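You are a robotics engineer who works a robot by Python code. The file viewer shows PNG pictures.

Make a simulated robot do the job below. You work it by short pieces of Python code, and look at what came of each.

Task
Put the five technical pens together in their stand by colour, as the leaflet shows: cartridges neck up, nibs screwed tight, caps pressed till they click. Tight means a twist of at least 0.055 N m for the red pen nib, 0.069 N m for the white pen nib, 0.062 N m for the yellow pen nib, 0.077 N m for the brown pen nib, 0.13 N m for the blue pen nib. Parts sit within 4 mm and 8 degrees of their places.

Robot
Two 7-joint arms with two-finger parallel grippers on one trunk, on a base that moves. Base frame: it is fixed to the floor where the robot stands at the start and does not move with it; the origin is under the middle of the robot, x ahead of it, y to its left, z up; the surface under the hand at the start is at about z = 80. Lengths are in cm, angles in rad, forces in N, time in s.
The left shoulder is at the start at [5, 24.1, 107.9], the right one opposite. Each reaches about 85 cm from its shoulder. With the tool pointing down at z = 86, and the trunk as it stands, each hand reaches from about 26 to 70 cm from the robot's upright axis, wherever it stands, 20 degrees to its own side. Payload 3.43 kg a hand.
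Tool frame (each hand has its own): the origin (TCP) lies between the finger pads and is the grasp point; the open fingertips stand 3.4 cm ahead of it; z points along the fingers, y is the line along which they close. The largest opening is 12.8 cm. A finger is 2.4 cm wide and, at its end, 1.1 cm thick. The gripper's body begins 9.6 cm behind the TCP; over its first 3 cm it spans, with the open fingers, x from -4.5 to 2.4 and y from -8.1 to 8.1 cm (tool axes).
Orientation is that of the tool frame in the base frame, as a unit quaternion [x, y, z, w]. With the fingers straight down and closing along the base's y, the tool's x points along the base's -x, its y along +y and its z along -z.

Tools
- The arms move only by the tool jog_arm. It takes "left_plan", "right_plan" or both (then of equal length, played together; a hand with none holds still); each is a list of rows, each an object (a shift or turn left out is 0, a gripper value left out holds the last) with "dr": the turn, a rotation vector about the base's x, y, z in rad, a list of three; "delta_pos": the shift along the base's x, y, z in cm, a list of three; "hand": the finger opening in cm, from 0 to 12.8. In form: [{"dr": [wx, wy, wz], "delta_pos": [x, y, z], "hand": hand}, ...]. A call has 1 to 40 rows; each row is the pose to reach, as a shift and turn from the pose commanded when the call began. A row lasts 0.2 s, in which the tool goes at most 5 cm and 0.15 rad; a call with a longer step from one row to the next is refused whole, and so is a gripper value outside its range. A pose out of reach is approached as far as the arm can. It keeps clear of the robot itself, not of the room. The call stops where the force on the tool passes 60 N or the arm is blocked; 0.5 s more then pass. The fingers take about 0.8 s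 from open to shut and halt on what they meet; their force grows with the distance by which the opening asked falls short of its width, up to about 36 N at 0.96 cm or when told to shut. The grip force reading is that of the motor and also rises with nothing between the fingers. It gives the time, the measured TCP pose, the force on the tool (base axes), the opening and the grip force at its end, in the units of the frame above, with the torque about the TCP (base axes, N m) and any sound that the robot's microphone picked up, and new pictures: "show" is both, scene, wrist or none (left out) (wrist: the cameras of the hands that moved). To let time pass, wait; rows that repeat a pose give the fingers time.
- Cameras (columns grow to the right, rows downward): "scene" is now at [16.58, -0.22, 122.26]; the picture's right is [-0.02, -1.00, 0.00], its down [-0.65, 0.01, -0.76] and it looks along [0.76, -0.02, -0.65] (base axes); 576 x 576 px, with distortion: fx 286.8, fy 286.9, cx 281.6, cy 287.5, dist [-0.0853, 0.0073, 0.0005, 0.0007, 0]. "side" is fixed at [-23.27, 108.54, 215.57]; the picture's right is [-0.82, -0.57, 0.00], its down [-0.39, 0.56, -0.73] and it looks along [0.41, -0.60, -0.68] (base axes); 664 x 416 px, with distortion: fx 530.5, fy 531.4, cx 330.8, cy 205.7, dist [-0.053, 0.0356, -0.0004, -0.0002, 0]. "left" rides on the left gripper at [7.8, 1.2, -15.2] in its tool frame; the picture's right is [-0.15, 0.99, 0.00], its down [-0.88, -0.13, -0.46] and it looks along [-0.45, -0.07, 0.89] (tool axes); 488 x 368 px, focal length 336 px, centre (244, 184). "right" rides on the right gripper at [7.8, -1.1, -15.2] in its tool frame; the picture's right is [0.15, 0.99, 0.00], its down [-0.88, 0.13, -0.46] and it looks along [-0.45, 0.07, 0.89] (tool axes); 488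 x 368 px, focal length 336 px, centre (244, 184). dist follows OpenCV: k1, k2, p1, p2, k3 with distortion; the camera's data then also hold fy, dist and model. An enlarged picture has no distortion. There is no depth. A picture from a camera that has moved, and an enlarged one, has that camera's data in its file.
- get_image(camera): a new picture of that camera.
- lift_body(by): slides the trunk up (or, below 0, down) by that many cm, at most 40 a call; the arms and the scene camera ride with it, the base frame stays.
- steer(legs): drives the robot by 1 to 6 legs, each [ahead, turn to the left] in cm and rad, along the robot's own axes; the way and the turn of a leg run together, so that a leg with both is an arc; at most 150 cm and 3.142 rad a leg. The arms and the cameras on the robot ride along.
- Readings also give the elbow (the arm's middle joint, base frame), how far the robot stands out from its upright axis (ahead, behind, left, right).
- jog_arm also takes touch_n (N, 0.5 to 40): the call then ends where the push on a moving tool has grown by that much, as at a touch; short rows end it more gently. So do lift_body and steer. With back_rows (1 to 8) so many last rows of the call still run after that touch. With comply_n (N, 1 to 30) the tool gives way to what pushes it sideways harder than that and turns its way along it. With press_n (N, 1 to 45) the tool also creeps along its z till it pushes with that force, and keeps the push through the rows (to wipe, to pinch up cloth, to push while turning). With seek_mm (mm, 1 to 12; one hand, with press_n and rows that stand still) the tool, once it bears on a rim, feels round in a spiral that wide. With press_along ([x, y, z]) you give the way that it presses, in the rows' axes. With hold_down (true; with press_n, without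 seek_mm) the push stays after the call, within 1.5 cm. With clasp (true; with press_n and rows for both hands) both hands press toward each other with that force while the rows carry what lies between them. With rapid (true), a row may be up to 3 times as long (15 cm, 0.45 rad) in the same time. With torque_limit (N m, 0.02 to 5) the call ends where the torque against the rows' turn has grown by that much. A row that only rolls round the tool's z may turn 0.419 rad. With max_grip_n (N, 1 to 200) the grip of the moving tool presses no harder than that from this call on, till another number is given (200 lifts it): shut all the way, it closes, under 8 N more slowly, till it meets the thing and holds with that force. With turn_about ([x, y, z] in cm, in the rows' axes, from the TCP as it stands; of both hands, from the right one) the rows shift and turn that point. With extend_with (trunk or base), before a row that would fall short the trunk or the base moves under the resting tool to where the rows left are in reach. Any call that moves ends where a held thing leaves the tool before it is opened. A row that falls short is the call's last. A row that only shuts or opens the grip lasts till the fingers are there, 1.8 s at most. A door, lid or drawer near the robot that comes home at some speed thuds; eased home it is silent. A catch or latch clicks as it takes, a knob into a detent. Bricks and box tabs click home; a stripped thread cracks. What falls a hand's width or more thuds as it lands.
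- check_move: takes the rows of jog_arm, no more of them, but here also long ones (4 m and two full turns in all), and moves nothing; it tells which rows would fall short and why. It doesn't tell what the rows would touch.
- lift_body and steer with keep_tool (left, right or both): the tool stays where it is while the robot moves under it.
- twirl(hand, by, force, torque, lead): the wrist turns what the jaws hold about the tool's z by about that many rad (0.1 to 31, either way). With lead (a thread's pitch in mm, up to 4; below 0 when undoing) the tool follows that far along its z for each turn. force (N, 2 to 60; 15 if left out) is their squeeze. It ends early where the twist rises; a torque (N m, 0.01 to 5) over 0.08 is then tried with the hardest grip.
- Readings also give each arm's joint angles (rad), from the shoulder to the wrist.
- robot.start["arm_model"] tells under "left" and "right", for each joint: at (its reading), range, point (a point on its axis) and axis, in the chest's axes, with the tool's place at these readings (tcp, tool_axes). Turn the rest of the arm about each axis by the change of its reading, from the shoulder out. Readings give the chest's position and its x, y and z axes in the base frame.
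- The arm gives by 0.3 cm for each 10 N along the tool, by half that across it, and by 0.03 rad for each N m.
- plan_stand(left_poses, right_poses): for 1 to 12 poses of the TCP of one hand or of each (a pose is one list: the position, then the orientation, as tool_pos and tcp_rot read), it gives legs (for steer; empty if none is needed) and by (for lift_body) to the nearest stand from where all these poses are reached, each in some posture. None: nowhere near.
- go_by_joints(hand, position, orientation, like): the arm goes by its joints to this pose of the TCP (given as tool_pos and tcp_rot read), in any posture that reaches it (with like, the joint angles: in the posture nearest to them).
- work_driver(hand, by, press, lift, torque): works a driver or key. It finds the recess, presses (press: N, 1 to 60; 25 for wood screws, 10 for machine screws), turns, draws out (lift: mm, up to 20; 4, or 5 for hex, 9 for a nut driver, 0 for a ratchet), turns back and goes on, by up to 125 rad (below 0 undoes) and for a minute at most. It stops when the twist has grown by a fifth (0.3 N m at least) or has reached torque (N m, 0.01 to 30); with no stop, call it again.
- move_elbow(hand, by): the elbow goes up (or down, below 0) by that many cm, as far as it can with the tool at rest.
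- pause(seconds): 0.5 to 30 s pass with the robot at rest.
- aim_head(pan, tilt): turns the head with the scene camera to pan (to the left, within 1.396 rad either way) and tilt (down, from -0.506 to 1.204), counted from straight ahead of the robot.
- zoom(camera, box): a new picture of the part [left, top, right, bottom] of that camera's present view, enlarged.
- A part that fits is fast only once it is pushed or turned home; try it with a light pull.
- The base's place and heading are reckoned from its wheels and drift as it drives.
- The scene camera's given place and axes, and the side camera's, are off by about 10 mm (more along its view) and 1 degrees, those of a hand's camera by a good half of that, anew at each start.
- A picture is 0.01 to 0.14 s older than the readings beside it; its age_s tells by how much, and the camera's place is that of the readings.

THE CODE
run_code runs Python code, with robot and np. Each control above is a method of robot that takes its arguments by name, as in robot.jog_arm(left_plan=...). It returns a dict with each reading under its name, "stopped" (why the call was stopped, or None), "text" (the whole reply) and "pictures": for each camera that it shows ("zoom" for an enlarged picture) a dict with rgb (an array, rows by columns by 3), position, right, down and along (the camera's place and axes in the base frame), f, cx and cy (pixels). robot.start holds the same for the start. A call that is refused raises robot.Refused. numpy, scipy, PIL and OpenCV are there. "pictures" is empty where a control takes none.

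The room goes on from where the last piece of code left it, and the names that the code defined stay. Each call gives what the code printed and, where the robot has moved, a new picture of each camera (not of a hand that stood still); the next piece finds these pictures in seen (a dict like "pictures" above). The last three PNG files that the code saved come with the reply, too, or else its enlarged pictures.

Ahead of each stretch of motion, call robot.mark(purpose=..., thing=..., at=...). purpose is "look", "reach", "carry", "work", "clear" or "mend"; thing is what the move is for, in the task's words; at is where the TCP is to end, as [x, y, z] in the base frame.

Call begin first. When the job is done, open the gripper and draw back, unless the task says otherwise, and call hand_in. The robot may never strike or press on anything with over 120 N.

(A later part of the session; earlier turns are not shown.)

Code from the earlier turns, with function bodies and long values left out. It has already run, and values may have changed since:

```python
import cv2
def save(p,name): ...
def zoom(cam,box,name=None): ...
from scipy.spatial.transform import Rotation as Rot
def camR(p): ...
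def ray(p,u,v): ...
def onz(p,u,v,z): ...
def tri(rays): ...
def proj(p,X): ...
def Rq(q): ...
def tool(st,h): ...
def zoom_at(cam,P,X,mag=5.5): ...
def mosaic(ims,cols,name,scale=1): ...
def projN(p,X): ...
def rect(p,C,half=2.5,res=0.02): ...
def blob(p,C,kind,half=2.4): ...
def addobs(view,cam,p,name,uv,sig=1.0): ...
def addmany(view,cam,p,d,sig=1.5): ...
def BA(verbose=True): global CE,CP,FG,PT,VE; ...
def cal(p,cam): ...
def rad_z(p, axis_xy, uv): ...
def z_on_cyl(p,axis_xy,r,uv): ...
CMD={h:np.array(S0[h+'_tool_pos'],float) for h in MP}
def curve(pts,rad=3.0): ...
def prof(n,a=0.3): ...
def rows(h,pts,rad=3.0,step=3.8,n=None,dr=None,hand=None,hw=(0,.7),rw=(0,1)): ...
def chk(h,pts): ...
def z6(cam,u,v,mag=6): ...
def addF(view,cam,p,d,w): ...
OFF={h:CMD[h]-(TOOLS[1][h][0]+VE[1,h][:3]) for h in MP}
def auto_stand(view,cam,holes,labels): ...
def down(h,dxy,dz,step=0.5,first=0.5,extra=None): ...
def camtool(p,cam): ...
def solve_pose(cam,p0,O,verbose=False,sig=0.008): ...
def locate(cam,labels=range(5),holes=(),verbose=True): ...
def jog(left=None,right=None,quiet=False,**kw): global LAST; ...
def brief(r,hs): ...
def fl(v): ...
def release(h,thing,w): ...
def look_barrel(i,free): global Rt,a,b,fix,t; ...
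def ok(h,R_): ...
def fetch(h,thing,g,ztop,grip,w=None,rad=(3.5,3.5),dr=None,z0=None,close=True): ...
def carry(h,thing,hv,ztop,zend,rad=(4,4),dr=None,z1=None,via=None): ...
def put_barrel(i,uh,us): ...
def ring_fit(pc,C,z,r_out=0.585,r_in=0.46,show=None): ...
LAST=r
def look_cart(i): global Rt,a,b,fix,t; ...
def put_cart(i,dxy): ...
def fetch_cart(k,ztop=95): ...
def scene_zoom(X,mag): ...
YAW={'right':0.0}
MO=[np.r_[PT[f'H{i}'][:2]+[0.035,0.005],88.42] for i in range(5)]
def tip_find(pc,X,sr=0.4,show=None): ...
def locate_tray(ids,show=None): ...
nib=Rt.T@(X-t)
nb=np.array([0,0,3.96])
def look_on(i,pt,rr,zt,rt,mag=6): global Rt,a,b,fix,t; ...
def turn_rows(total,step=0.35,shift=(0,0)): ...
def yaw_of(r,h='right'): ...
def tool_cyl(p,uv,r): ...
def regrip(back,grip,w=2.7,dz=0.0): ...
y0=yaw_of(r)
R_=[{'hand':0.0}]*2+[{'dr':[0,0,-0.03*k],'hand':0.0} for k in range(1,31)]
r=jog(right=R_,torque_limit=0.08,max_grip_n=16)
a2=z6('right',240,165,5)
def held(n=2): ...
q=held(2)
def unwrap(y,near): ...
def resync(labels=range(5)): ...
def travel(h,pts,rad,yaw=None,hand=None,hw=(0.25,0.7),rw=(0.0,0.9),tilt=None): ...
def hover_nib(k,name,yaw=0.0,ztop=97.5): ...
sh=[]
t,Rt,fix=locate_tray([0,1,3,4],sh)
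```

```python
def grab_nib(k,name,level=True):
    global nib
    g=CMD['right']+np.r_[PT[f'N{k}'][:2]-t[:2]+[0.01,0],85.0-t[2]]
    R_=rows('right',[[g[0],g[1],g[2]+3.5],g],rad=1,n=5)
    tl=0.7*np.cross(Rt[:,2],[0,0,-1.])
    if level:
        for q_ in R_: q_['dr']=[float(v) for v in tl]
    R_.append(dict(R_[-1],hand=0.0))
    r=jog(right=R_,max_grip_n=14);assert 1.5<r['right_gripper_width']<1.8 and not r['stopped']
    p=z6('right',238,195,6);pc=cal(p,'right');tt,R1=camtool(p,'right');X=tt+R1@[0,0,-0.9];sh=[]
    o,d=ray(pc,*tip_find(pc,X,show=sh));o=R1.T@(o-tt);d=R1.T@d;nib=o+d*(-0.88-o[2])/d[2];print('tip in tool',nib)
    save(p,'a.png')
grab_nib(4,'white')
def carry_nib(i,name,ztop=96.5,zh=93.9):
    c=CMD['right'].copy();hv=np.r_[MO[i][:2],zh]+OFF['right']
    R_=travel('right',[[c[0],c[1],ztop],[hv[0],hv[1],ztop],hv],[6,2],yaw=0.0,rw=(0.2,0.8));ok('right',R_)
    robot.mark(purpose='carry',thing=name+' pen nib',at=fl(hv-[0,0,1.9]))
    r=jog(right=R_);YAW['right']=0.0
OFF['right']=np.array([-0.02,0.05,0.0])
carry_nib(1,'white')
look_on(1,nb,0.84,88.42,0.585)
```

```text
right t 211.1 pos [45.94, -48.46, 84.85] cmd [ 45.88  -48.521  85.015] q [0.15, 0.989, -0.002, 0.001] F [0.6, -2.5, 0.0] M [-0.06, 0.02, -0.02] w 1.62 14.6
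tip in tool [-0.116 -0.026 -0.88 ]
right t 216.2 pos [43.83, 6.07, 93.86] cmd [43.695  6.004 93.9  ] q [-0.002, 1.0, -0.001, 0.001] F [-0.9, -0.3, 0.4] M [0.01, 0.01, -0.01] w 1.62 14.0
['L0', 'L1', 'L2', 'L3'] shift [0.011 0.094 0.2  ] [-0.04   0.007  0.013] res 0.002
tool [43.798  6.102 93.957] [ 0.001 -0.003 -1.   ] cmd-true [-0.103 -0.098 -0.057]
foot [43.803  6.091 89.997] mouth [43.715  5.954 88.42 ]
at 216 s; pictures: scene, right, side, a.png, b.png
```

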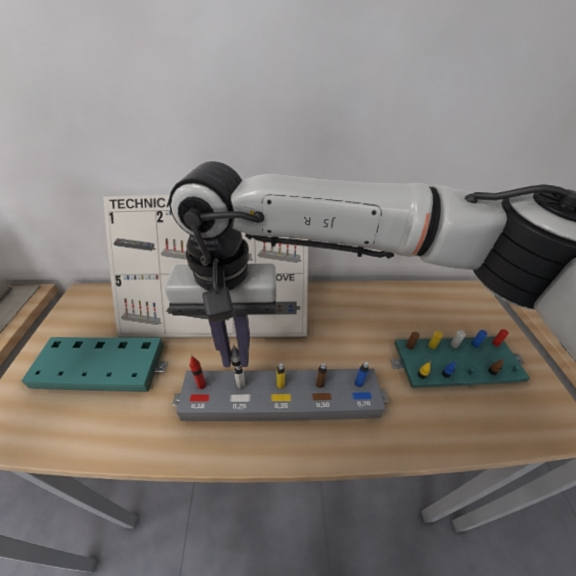

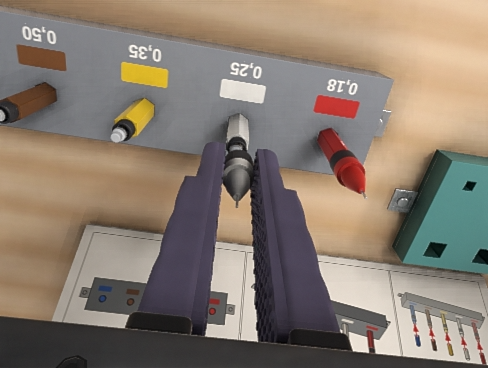

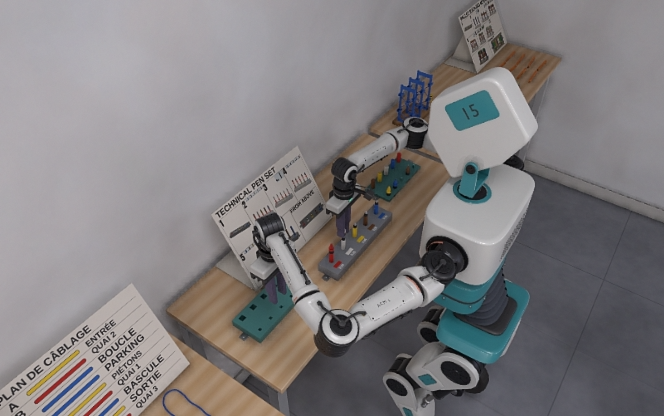

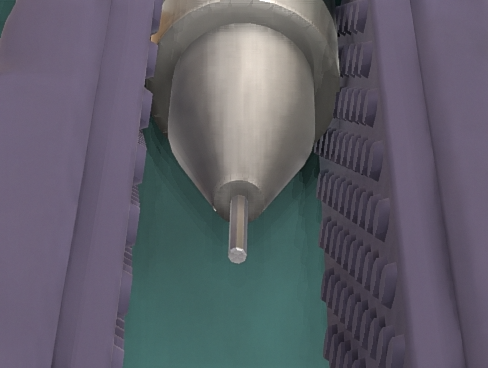

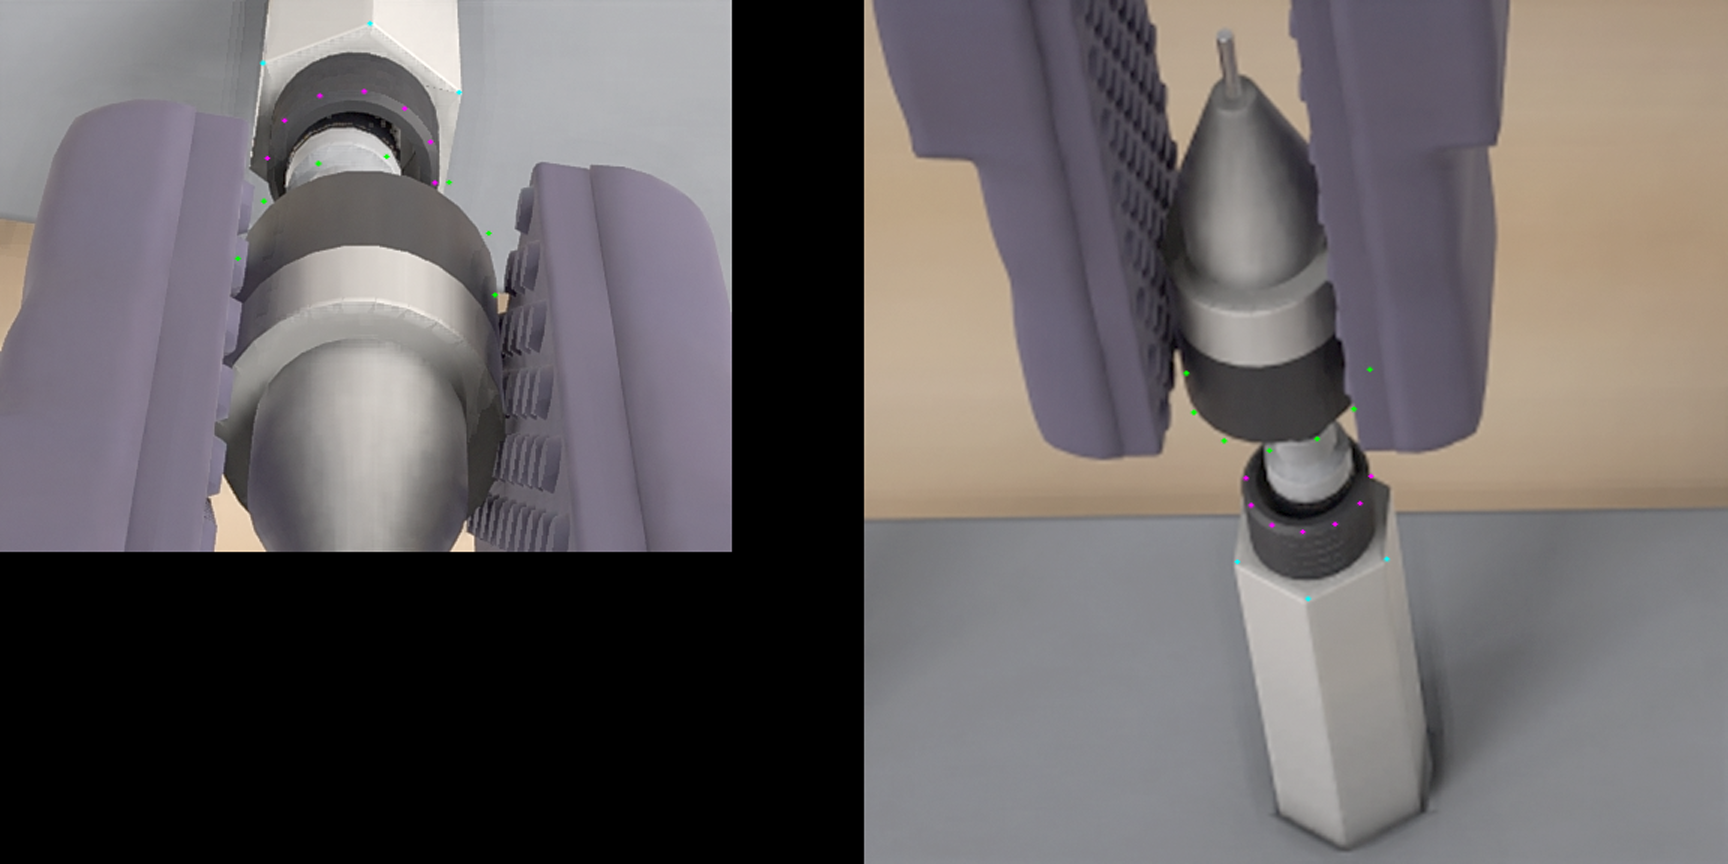

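```python
nbw=np.array([-0.055,-0.015,3.8])
R_=down('right',(-0.17,-0.11),2.4,step=0.25,first=0.5)
r=jog(right=R_,touch_n=3)
look_on(1,nbw,0.84,88.42,0.585)
```

```text
right t 218.5 pos [43.62, 5.94, 92.38] cmd [43.525  5.894 92.382] q [-0.001, 1.0, -0.001, 0.001] F [0.3, 0.5, -0.4] M [0.0, -0.01, 0.01] w 1.62 13.5
STOPPED stopped in row 9 (right hand): the force on the tool changed by as much as was asked; the commanded pose now l
['L0', 'L1', 'L2', 'L3'] shift [ 0.024 -0.017  0.003] [-0.045 -0.003  0.063] res 0.003
tool [43.615  5.93  92.245] [-0.001 -0.002 -1.   ] cmd-true [-0.09  -0.036  0.136]
foot [43.667  5.908 88.445] mouth [43.715  5.954 88.42 ]
at 219 s; pictures: scene, right, side, b.png
```

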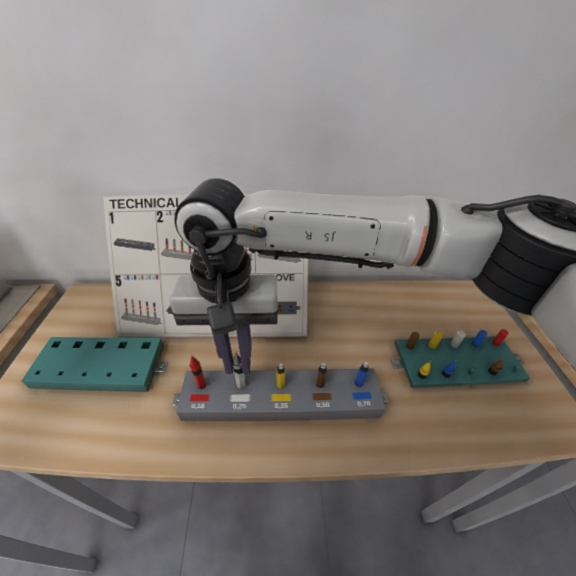

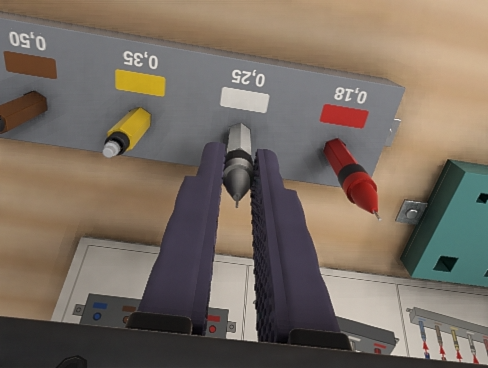

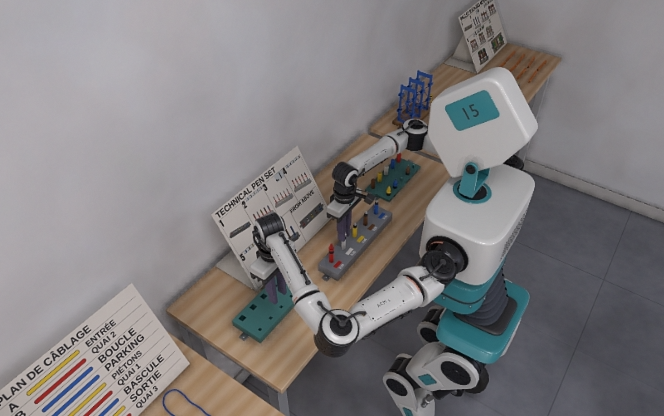

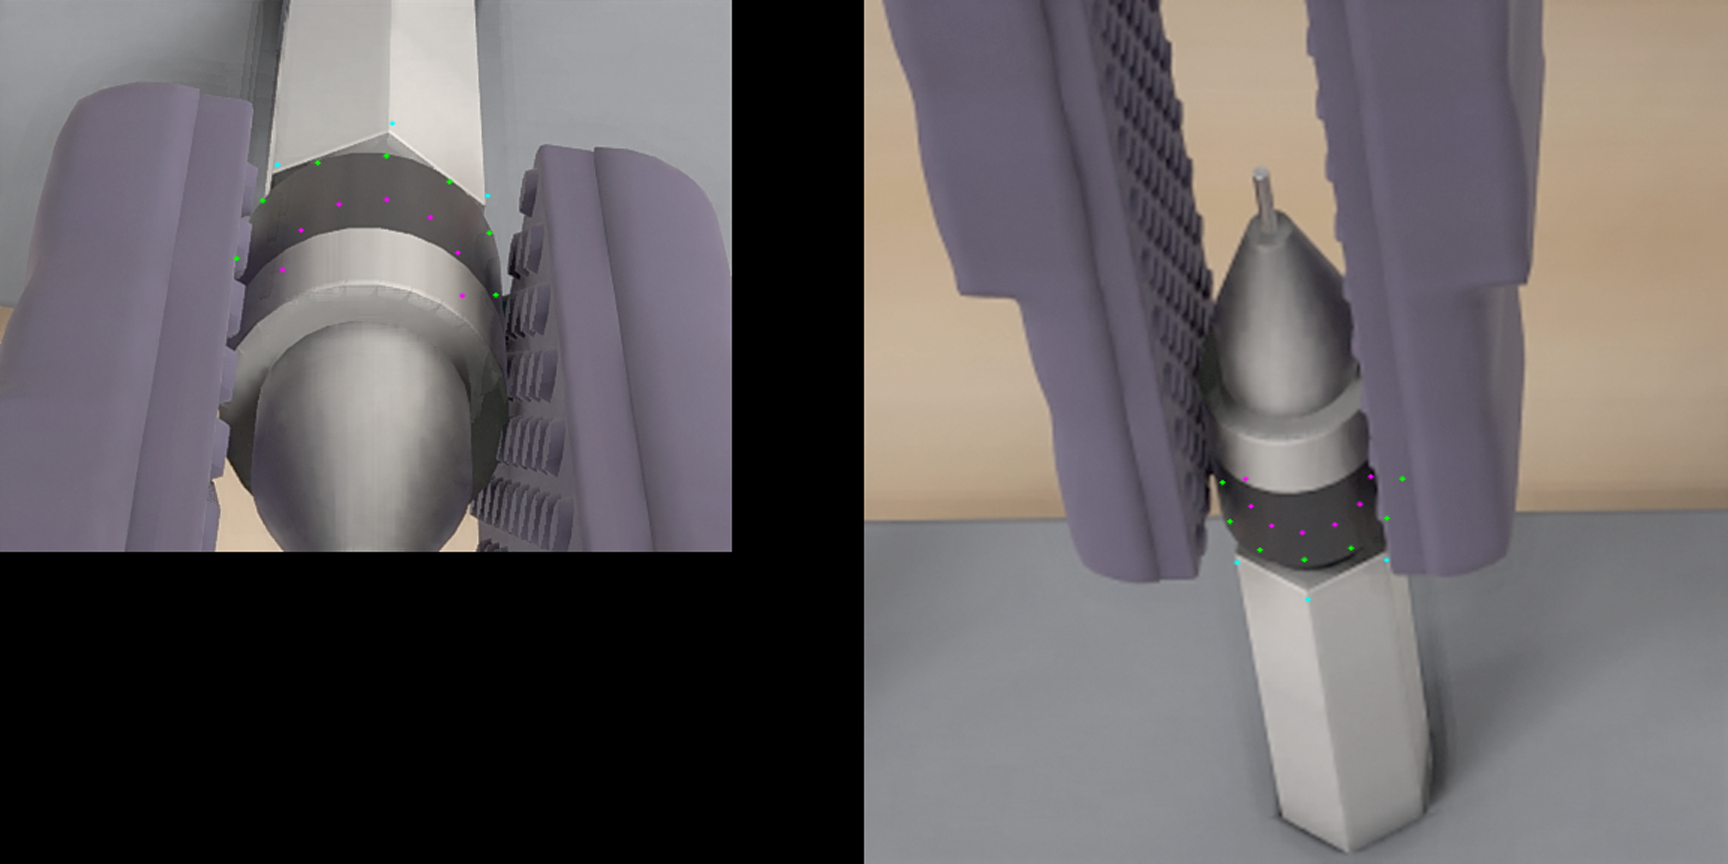

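```python
R_=[{'delta_pos':[0.07,0.015,0.04]},{'delta_pos':[0.12,0.025,0.02]}]+[{'delta_pos':[0.12,0.025,-0.15*k]} for k in range(1,7)]
r=jog(right=R_,touch_n=3)
look_on(1,nbw,0.84,88.42,0.585)
```

```text
right t 220.3 pos [43.56, 5.84, 91.88] cmd [43.645  5.919 91.88 ] q [-0.002, 1.0, -0.001, 0.001] F [-0.3, -0.4, 1.3] M [0.01, -0.02, -0.03] w 1.62 14.0
STOPPED stopped in row 6 (right hand): the force on the tool changed by as much as was asked; the commanded pose now l
['L0', 'L1', 'L2', 'L3'] shift [-0.005 -0.072  0.068] [-0.071  0.004  0.039] res 0.002
tool [43.692  5.948 91.975] [ 0.001 -0.003 -1.   ] cmd-true [-0.047 -0.03  -0.095]
foot [43.751  5.924 88.175] mouth [43.715  5.954 88.42 ]
at 220 s; pictures: scene, side, b.png
```

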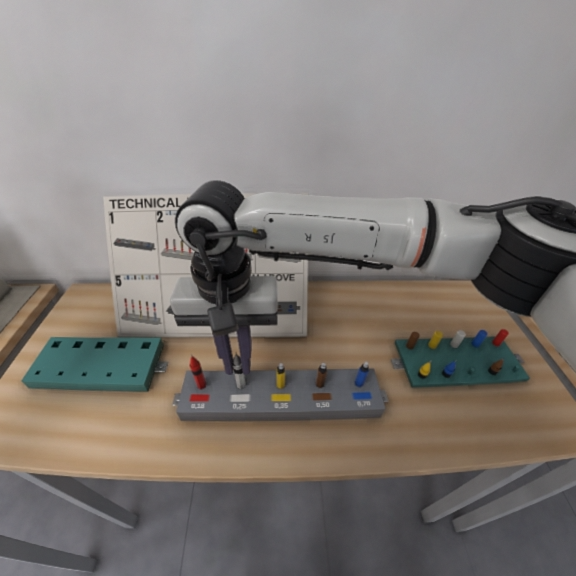

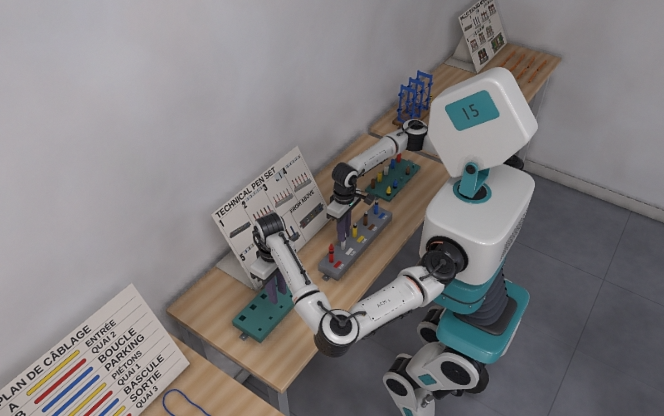

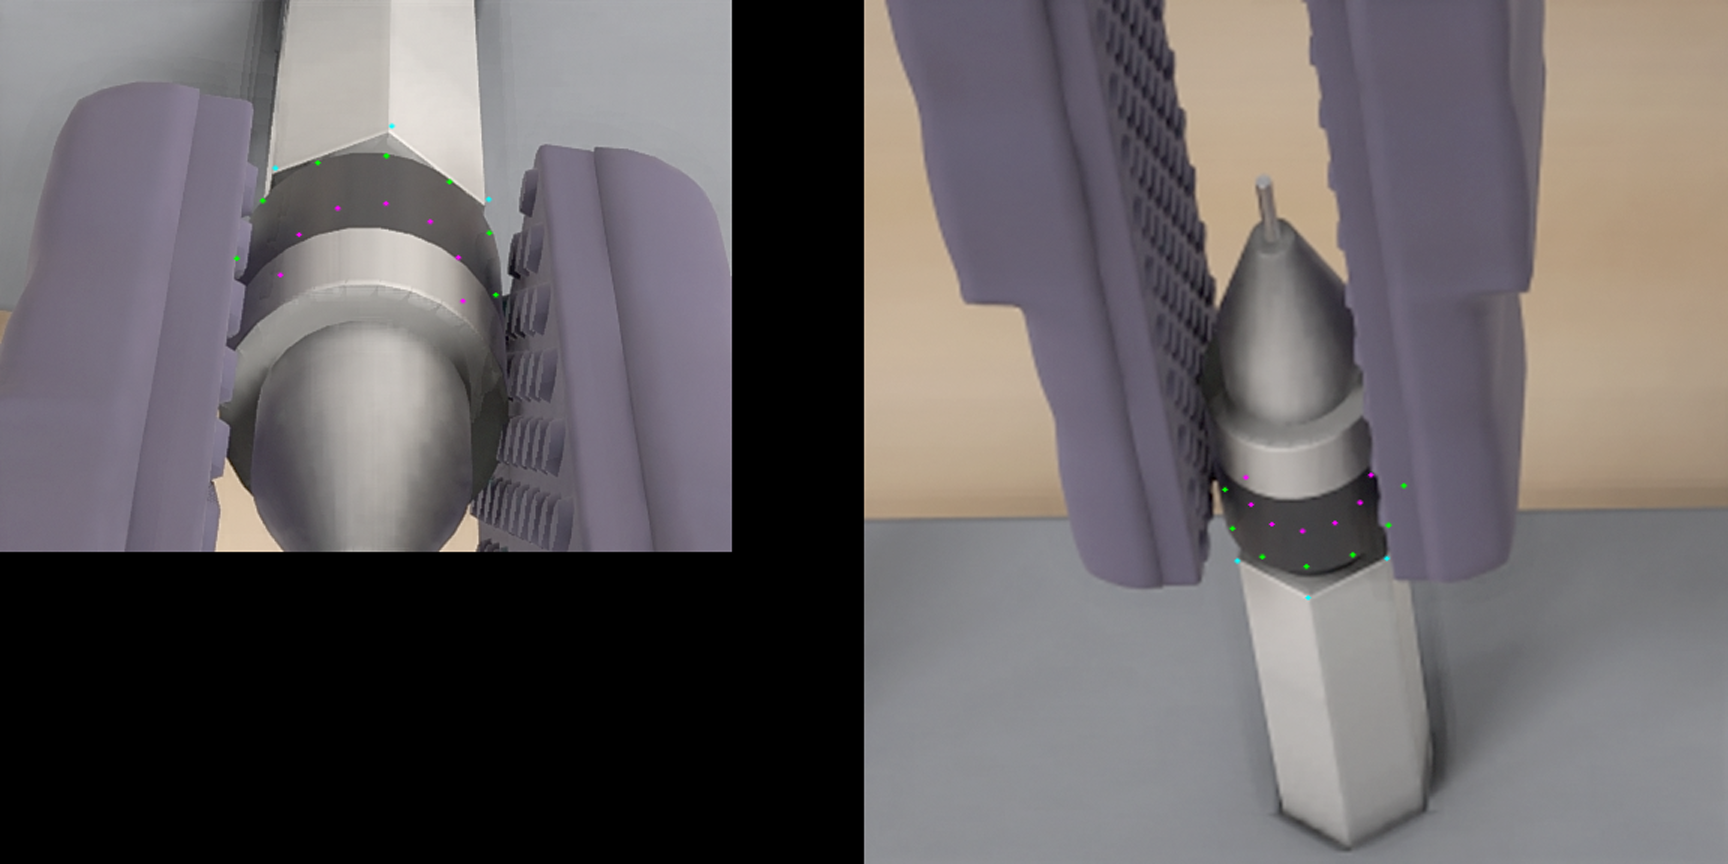

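```python
def stroke(total,step=0.36,shift=(0,0),lim=0.05,R_=None,grip=None):
    c=CMD['right'].copy();y0=YAW['right'];kw={} if grip is None else dict(max_grip_n=grip)
    r=jog(right=R_ or turn_rows(-total,step,shift),press_n=3,torque_limit=lim,**kw)
    CMD['right'][:2]=c[:2]+shift
    y=y0-(y0-yaw_of(r)+0.2)%(2*np.pi)+0.2;YAW['right']=y if r['stopped'] else y0-total
    print('   turned',round(y0-y,2));return r
def regrip(to,grip,w=2.7,dz=0.1,dxy=(0,0)):
    back=to-YAW['right']
    R_=[{'hand':w}]+[dict(q,hand=w) for q in turn_rows(back,0.38)]
    for k,q in enumerate(R_[1:]): q['delta_pos']=[float(v*min(1,(k+1)/4)) for v in(dxy[0],dxy[1],dz)]
    R_.append(dict(R_[-1],hand=0.0))
    r=jog(right=R_,max_grip_n=grip);YAW['right']=to;assert not r['stopped'] and 1.5<r['right_gripper_width']<1.8;return r
def run_down(name,shift=(0,0),n=3):
    robot.mark(purpose='work',thing=name+' pen nib',at=fl(CMD['right']-[0,0,0.5]));ims=[]
    r=stroke(YAW['right']+4.6,shift=shift)
    for k in range(n-1):
        if r['stopped']: break
        ims.append(z6('right',240,150,6)['rgb'])
        regrip(0.85,9);r=stroke(5.45)
    ims.append(z6('right',240,150,6)['rgb']);mosaic(ims,3,'a.png');return r
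r=run_down('white',(0.03,0.0))
```

```text
right t 223.8 pos [43.57, 5.86, 91.94] cmd [43.57  5.86 91.94] q [0.744, -0.668, 0.002, -0.001] F [0.0, -1.2, 3.2] M [-0.1, 0.05, 0.01] w 1.62 13.8
   turned 4.6
right t 229.3 pos [43.69, 5.96, 91.75] cmd [43.675  5.919 92.04 ] q [-0.41, 0.912, 0.0, 0.001] F [-0.4, 0.9, -0.2] M [0.02, -0.01, 0.0] w 1.63 10.2
right t 233.3 pos [43.61, 6.02, 91.75] cmd [43.61  6.02 91.75] q [0.744, -0.668, 0.0, -0.002] F [0.3, 0.4, 3.2] M [0.01, 0.0, 0.0] w 1.63 10.5
   turned 5.45
right t 239.0 pos [43.71, 5.91, 91.71] cmd [43.675  5.919 91.85 ] q [-0.412, 0.911, 0.0, 0.001] F [-0.6, -0.1, 0.1] M [0.02, -0.03, -0.01] w 1.63 10.6
right t 243.3 pos [43.73, 5.93, 91.69] cmd [43.73  5.93 91.69] q [0.744, -0.668, 0.001, -0.001] F [0.3, -1.0, 3.0] M [-0.03, -0.02, 0.01] w 1.63 10.1
   turned 5.45
at 243 s; pictures: scene, right, side, a.png
```

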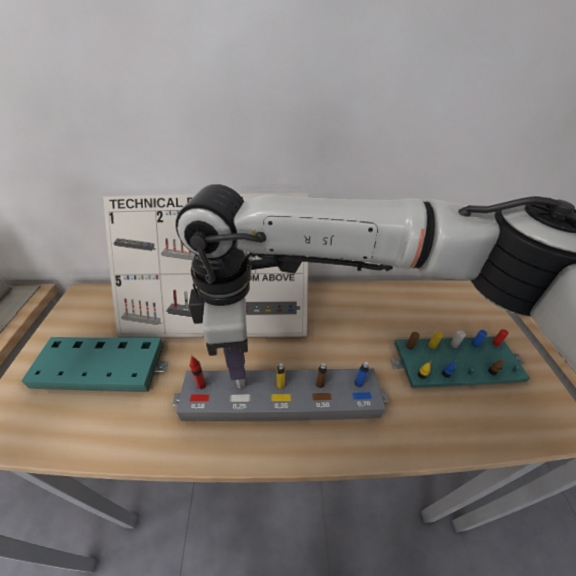

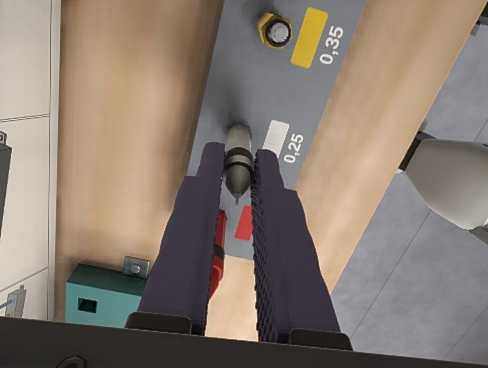

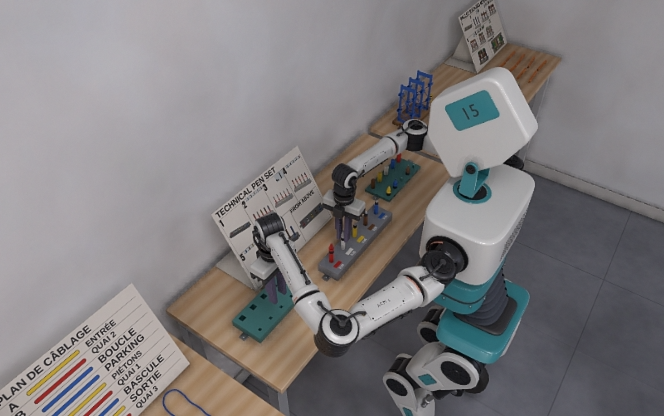

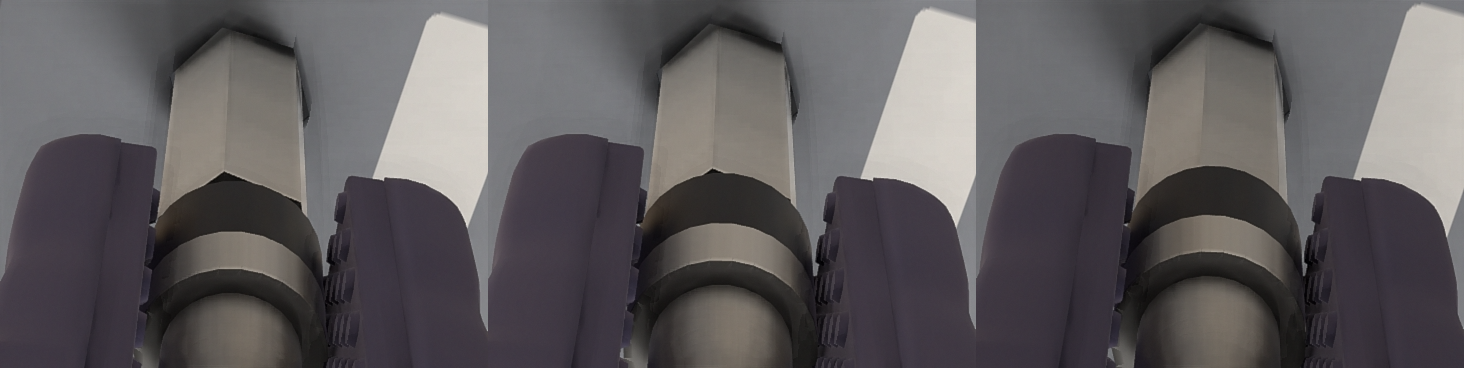

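```python
def last_stroke(fast=2.2,to=0.85):
    regrip(to,9);ang=[0.12,0.36]
    while ang[-1]<fast: ang.append(ang[-1]+0.33)
    ang.append(ang[-1]+0.24)
    while ang[-1]<to+4.6-0.15: ang.append(ang[-1]+0.15)
    r=stroke(ang[-1],lim=0.04,R_=[{'dr':[0,0,-x]} for x in ang]);return r
def tighten(T,grip):
    y0=YAW['right'];n=int(min(30,(y0+4.8)/0.03))
    R_=[{'hand':0.0}]*2+[{'dr':[0,0,-0.03*k],'hand':0.0} for k in range(1,n+1)]
    m0=LAST['right_moment'][2]
    r=jog(right=R_,torque_limit=T,max_grip_n=grip);YAW['right']=unwrap(yaw_of(r),y0);print('before',m0,'turned',y0-YAW['right'],'yaw',YAW['right'])
    return r
r=last_stroke()
if r['stopped']:
    r=tighten(0.095,18);q=held(1)
save(z6('right',240,150,6),'a.png')
```

```text
right t 249.0 pos [43.7, 5.92, 91.69] cmd [43.675  5.919 91.79 ] q [-0.412, 0.911, 0.001, 0.0] F [1.0, -0.3, -0.1] M [-0.01, -0.01, 0.01] w 1.62 10.2
right t 252.4 pos [43.58, 5.76, 91.62] cmd [43.58  5.76 91.62] q [0.924, 0.382, -0.001, 0.002] F [0.3, 0.6, 0.5] M [-0.01, -0.05, -0.01] w 1.62 10.1
STOPPED stopped in row 15 (right hand): the torque grew by the amount asked; the commanded pose is now the measured on
   turned 3.21
right t 256.1 pos [43.59, 5.72, 91.62] cmd [43.675  5.919 91.62 ] q [0.961, 0.277, -0.001, 0.002] F [0.5, 0.0, 0.6] M [0.1, -0.01, 0.08] w 1.6 17.4
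STOPPED stopped in row 11 (right hand): the torque grew by the amount asked; the commanded pose is now the measured on
before -0.01 turned 0.2227739717349917 yaw -2.5803286376922148
twist [0.08, 0.08] 0.08
at 257 s; pictures: scene, right, side, a.png
```

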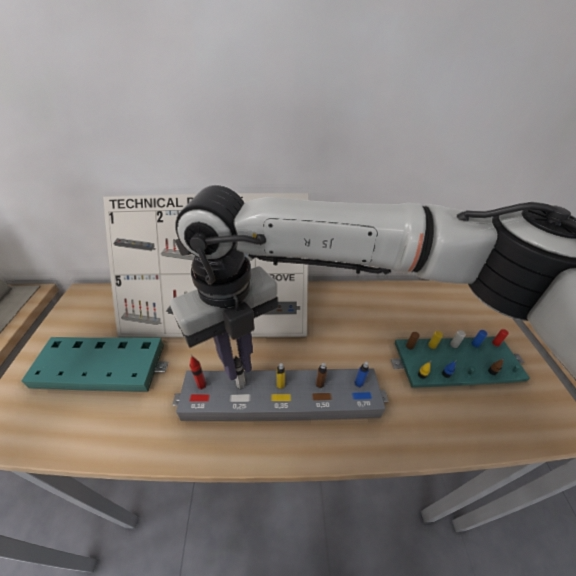

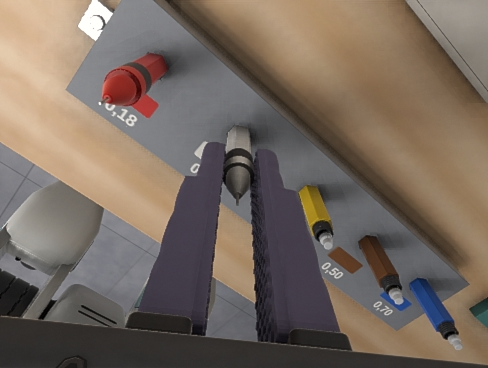

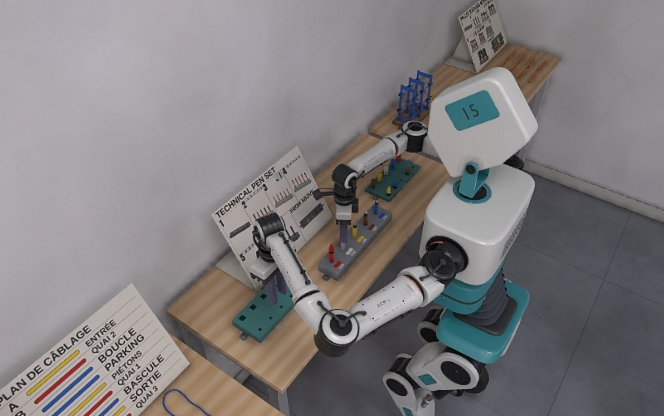

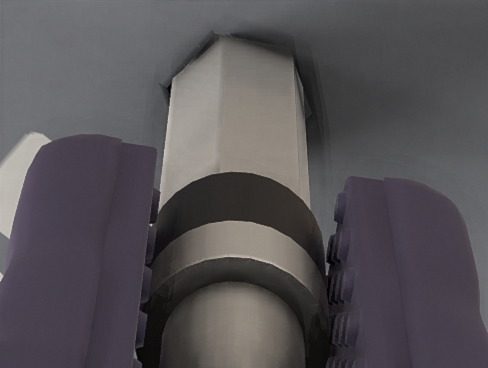

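```python
def next_nib(prev,k,name,i,ids,yaw=0.0):
    global t,Rt,fix
    resync();release('right',prev+' pen nib',3.4)
    hover_nib(k,name,yaw,98.5)
    sh=[];t,Rt,fix=locate_tray(ids,sh);print('tool',t,Rt[:,2],'cmd-true',CMD['right']-t)
    assert np.linalg.norm(t[:2]-PT[f'N{k}'][:2])<0.5
    OFF['right']=CMD['right']-t+[-0.05,-0.05,0]
    mosaic([cv2.resize(s,(360,360)) for s in sh]+[scene_zoom(np.r_[MO[i-1][:2],89],10)['rgb'][100:460,108:468]],5,'c.png')
    grab_nib(k,name);carry_nib(i,name)
    look_on(i,nb,0.84,88.42,0.585)
next_nib('white',0,'yellow',2,[0,1,3])
```

```text
['L3'] shift [ 0.012  0.015 -0.017] [ 0.006 -0.002  0.002] res 0.0
right t 262.3 pos [45.84, -28.65, 90.0] cmd [ 45.991 -28.598  90.2  ] q [0.001, 1.0, 0.003, 0.0] F [0.0, -0.1, 0.0] M [0.01, -0.05, 0.03] w 3.39 0.1
23 rows; yaw -0.001999981333531731 [1.475, 0.99, -1.484, 1.792, -1.618, 1.585, -2.337]
['N0', 'N1'] shift [-0.08   0.005  0.009] [-0.024  0.005  0.051] res 0.011
tool [ 45.937 -28.598  90.08 ] [ 0.001  0.005 -1.   ] cmd-true [ 0.053 -0.     0.12 ]
right t 265.4 pos [46.04, -28.43, 84.99] cmd [ 46.054 -28.598  85.12 ] q [0.002, 1.0, 0.0, 0.0] F [0.7, -0.3, 0.4] M [0.01, 0.01, -0.02] w 1.68 14.0
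tip in tool [-0.085  0.    -0.88 ]
right t 268.7 pos [43.83, -1.19, 94.06] cmd [43.688 -1.12  94.02 ] q [0.002, 1.0, 0.0, 0.0] F [0.4, 0.1, -0.2] M [-0.02, -0.01, 0.01] w 1.65 13.8
['L0', 'L1', 'L2', 'L3', 'L4'] shift [-0.019 -0.078 -0.006] [-0.088  0.003  0.001] res 0.004
tool [43.82  -1.145 93.938] [ 0.001  0.001 -1.   ] cmd-true [-0.133  0.025  0.082]
foot [43.826 -1.14  89.978] mouth [43.684 -1.069 88.42 ]
at 269 s; pictures: scene, right, side, c.png, a.png, b.png
```

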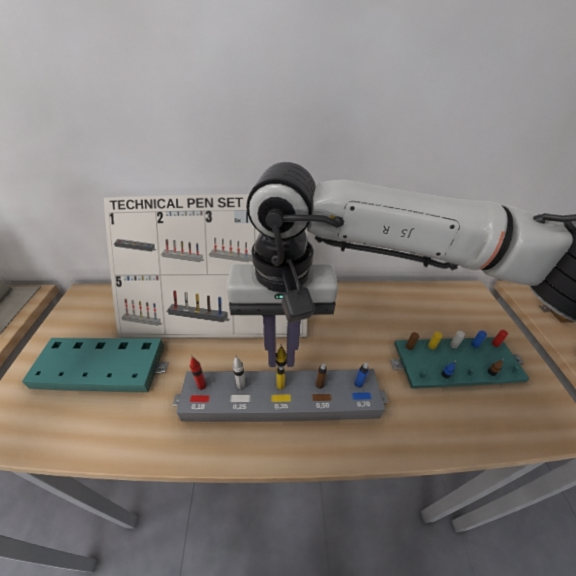

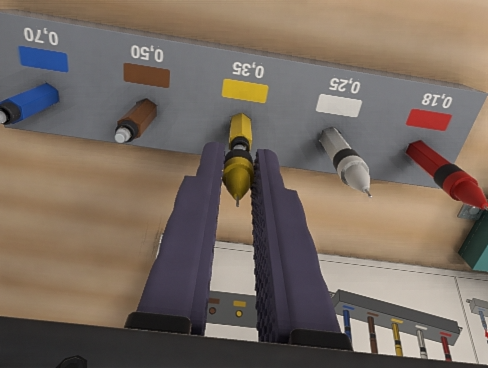

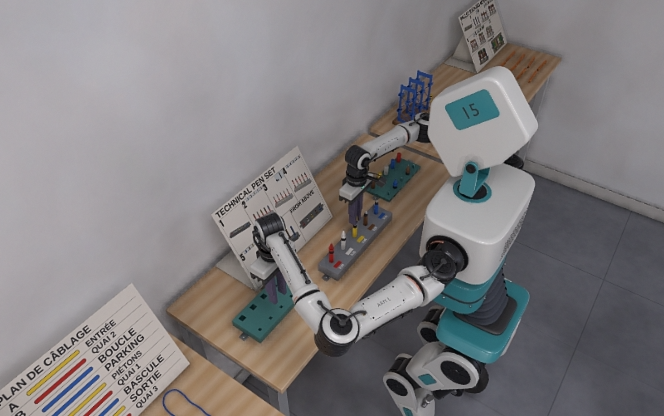

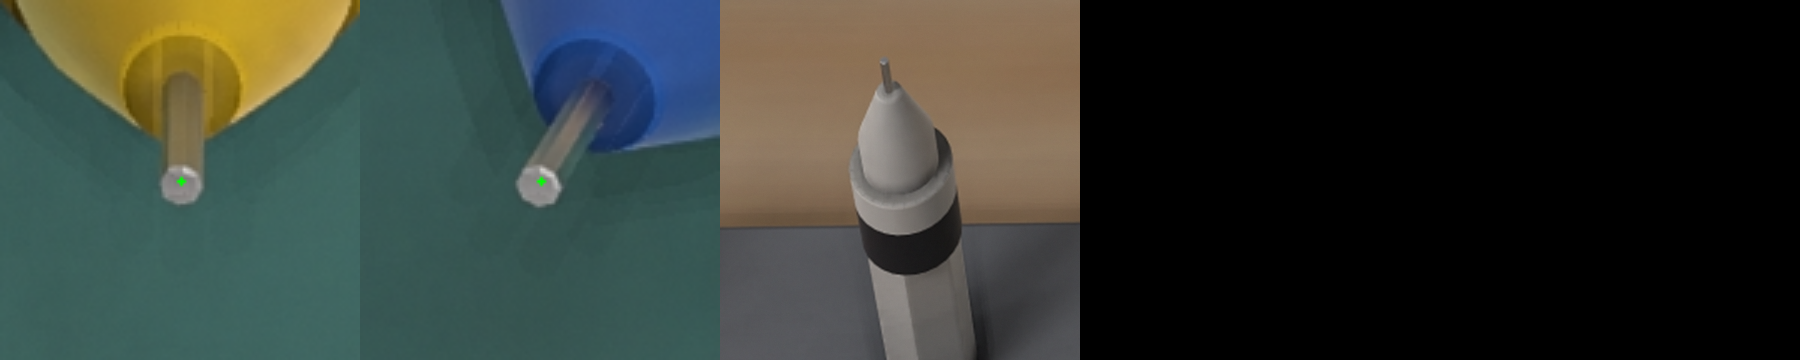

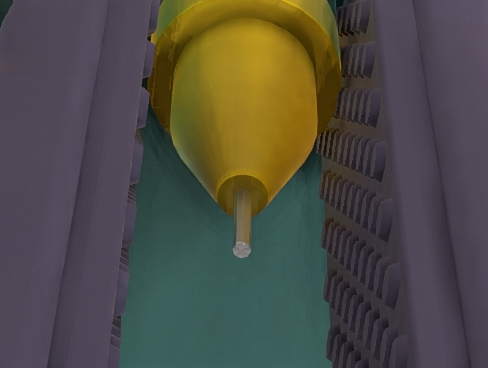

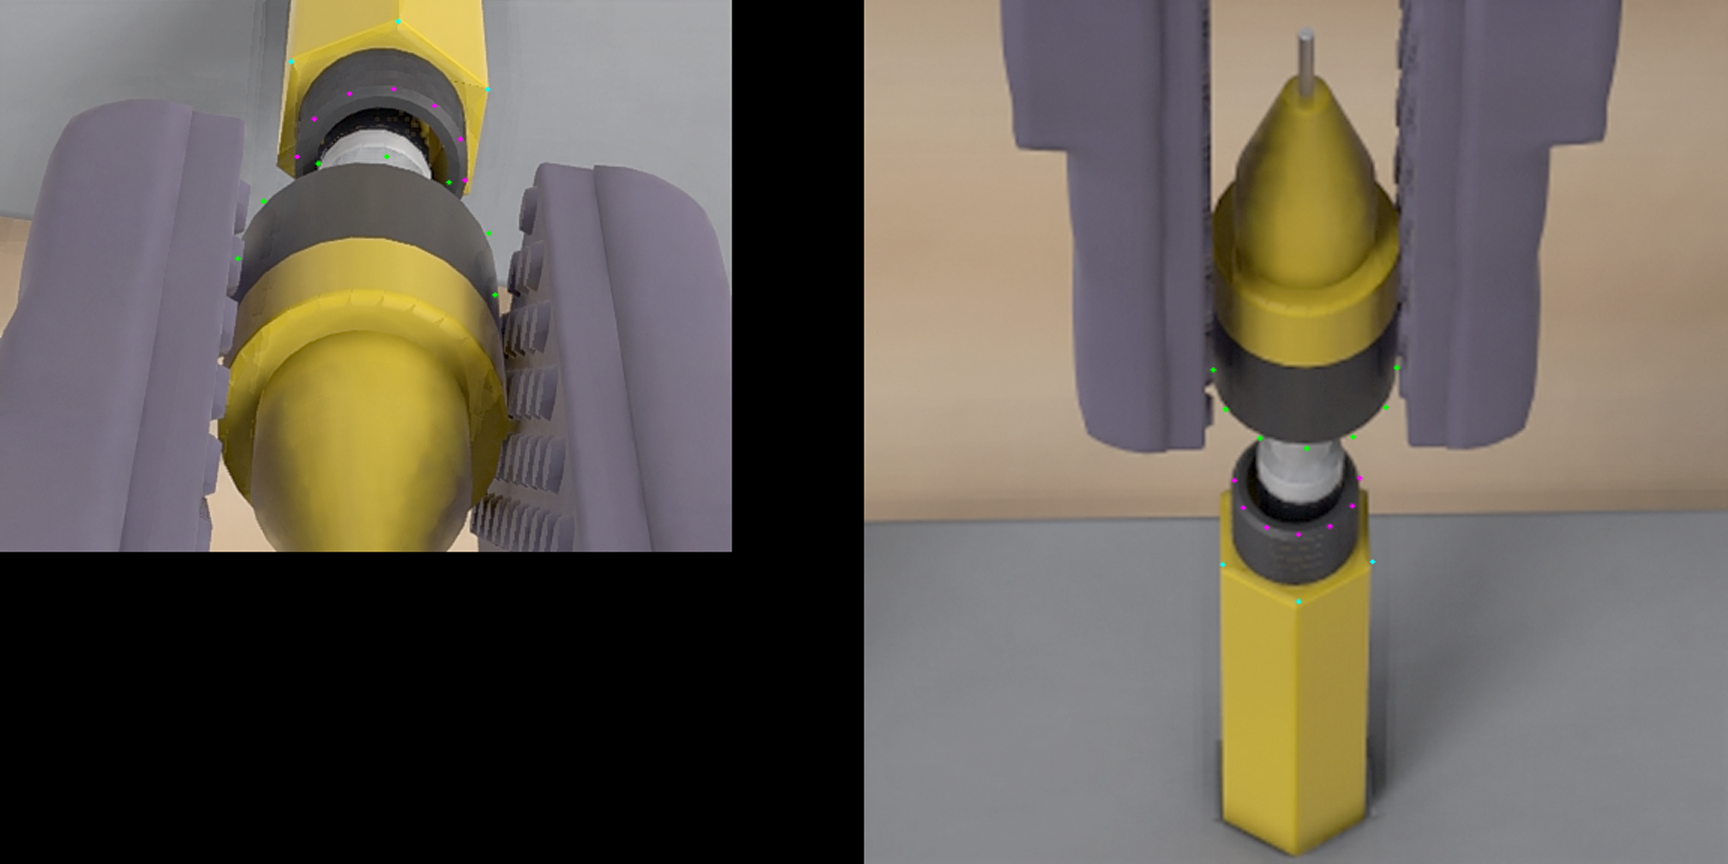

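```python
def seat_nib(i,pt,dxy):
    R_=down('right',dxy,(t+Rt@pt)[2]-88.2,step=0.3,first=0.5)
    r=jog(right=R_,touch_n=6)
    look_on(i,pt,0.84,88.42,0.585);return r
r=seat_nib(2,np.array([-0.015,0,3.87]),(-0.15,0.07))
```

```text
right t 271.0 pos [43.59, -1.09, 92.34] cmd [43.538 -1.05  92.337] q [0.002, 1.0, 0.0, 0.0] F [-0.6, 0.6, 0.4] M [0.01, -0.05, 0.0] w 1.65 13.9
STOPPED stopped in row 7 (right hand): the force on the tool changed by as much as was asked; the commanded pose now l
['L0', 'L1', 'L2', 'L3', 'L4'] shift [ 0.113 -0.044  0.018] [-0.069 -0.015 -0.004] res 0.003
tool [43.56  -1.047 92.315] [ 0.002  0.002 -1.   ] cmd-true [-0.022 -0.003  0.022]
foot [43.583 -1.041 88.445] mouth [43.684 -1.069 88.42 ]
at 271 s; pictures: scene, right, side, b.png
```

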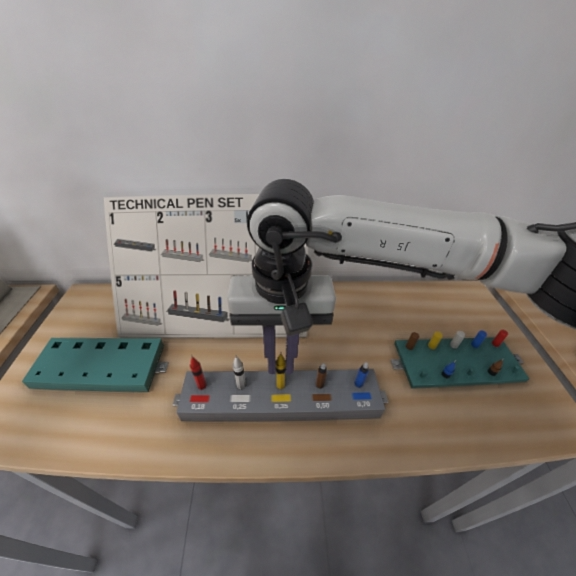

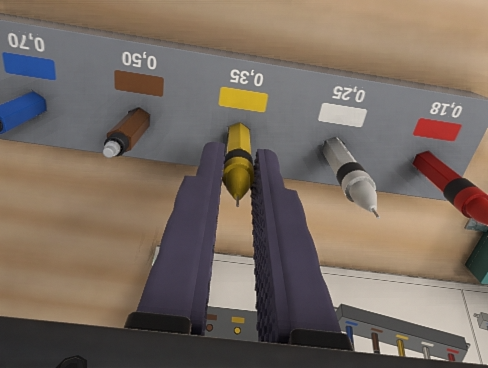

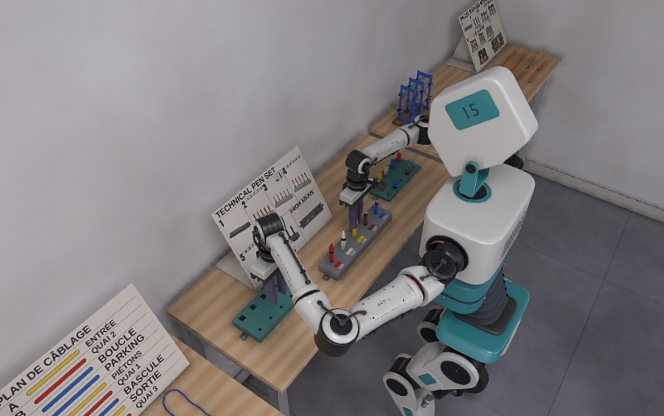

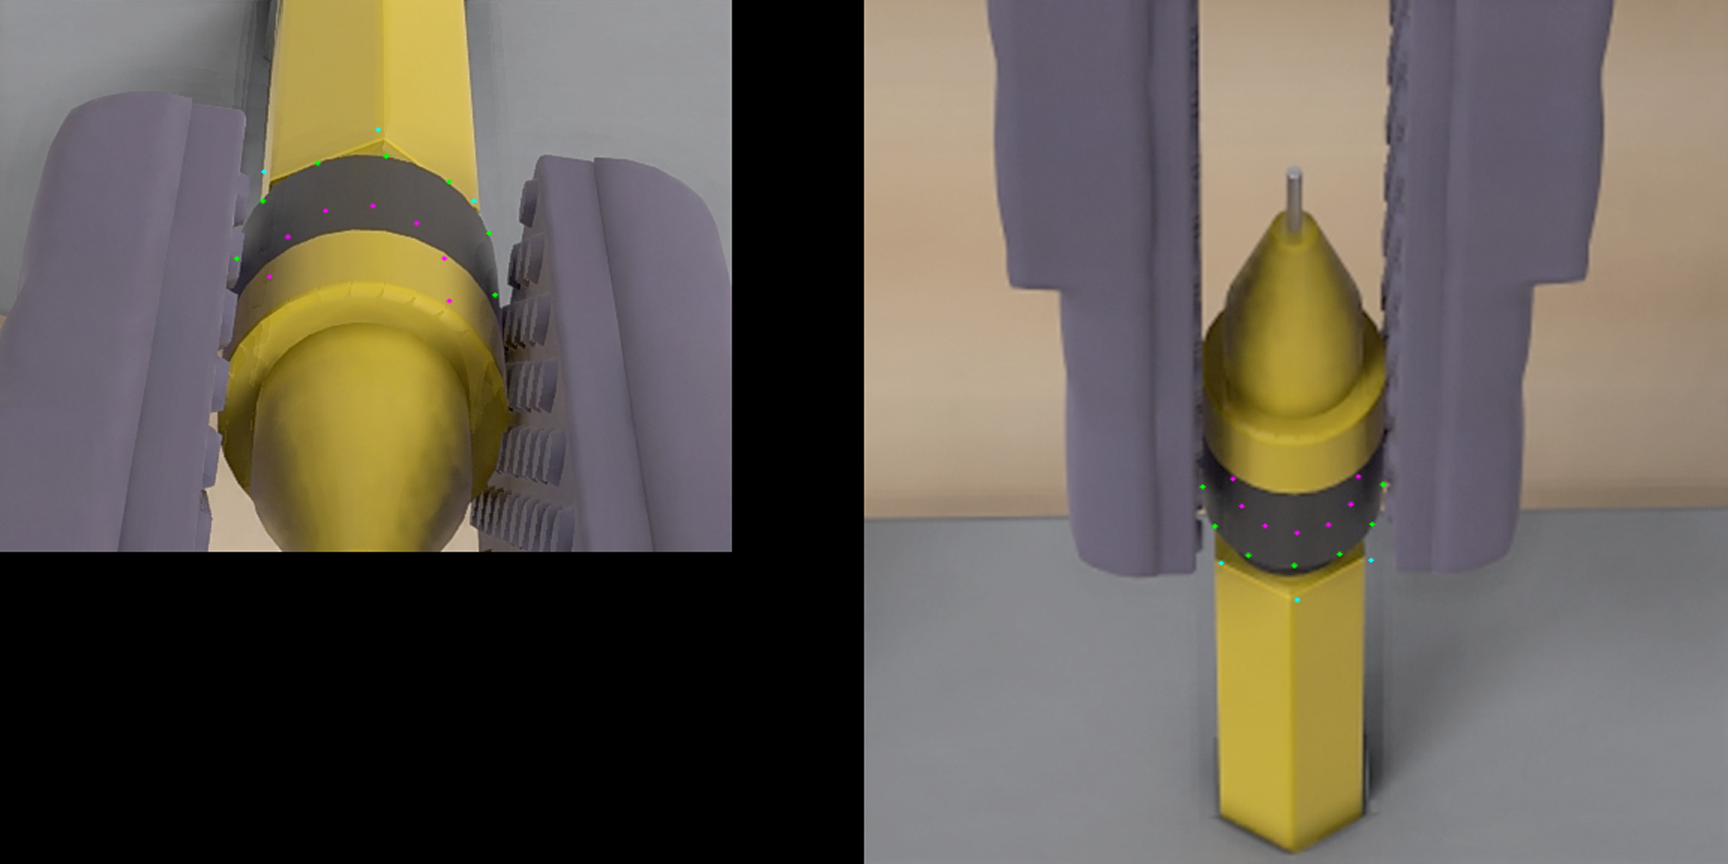

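```python
def slide_in(i,pt,dxy):
    R_=[{'delta_pos':[0.6*dxy[0],0.6*dxy[1],0.04]},{'delta_pos':[dxy[0],dxy[1],0.02]}]+[{'delta_pos':[dxy[0],dxy[1],-0.14*k]} for k in range(1,5)]
    r=jog(right=R_,touch_n=4);look_on(i,pt,0.84,88.42,0.585);return r
r=slide_in(2,np.array([-0.015,0,3.87]),(0.14,0.0))
```

```text
right t 272.6 pos [43.57, -1.12, 92.4] cmd [43.589 -1.05  92.362] q [0.002, 1.0, 0.0, 0.0] F [-0.3, -0.2, 0.7] M [0.01, 0.02, -0.01] w 1.65 14.3
STOPPED stopped in row 5 (right hand): the force on the tool changed by as much as was asked; the commanded pose now l
['L0', 'L1', 'L2', 'L3', 'L4'] shift [ 0.07  -0.065 -0.171] [-0.06  -0.017  0.043] res 0.004
tool [43.674 -1.023 92.308] [ 0.     0.001 -1.   ] cmd-true [-0.085 -0.027  0.054]
foot [43.689 -1.02  88.438] mouth [43.684 -1.069 88.42 ]
at 273 s; pictures: scene, side, b.png
```

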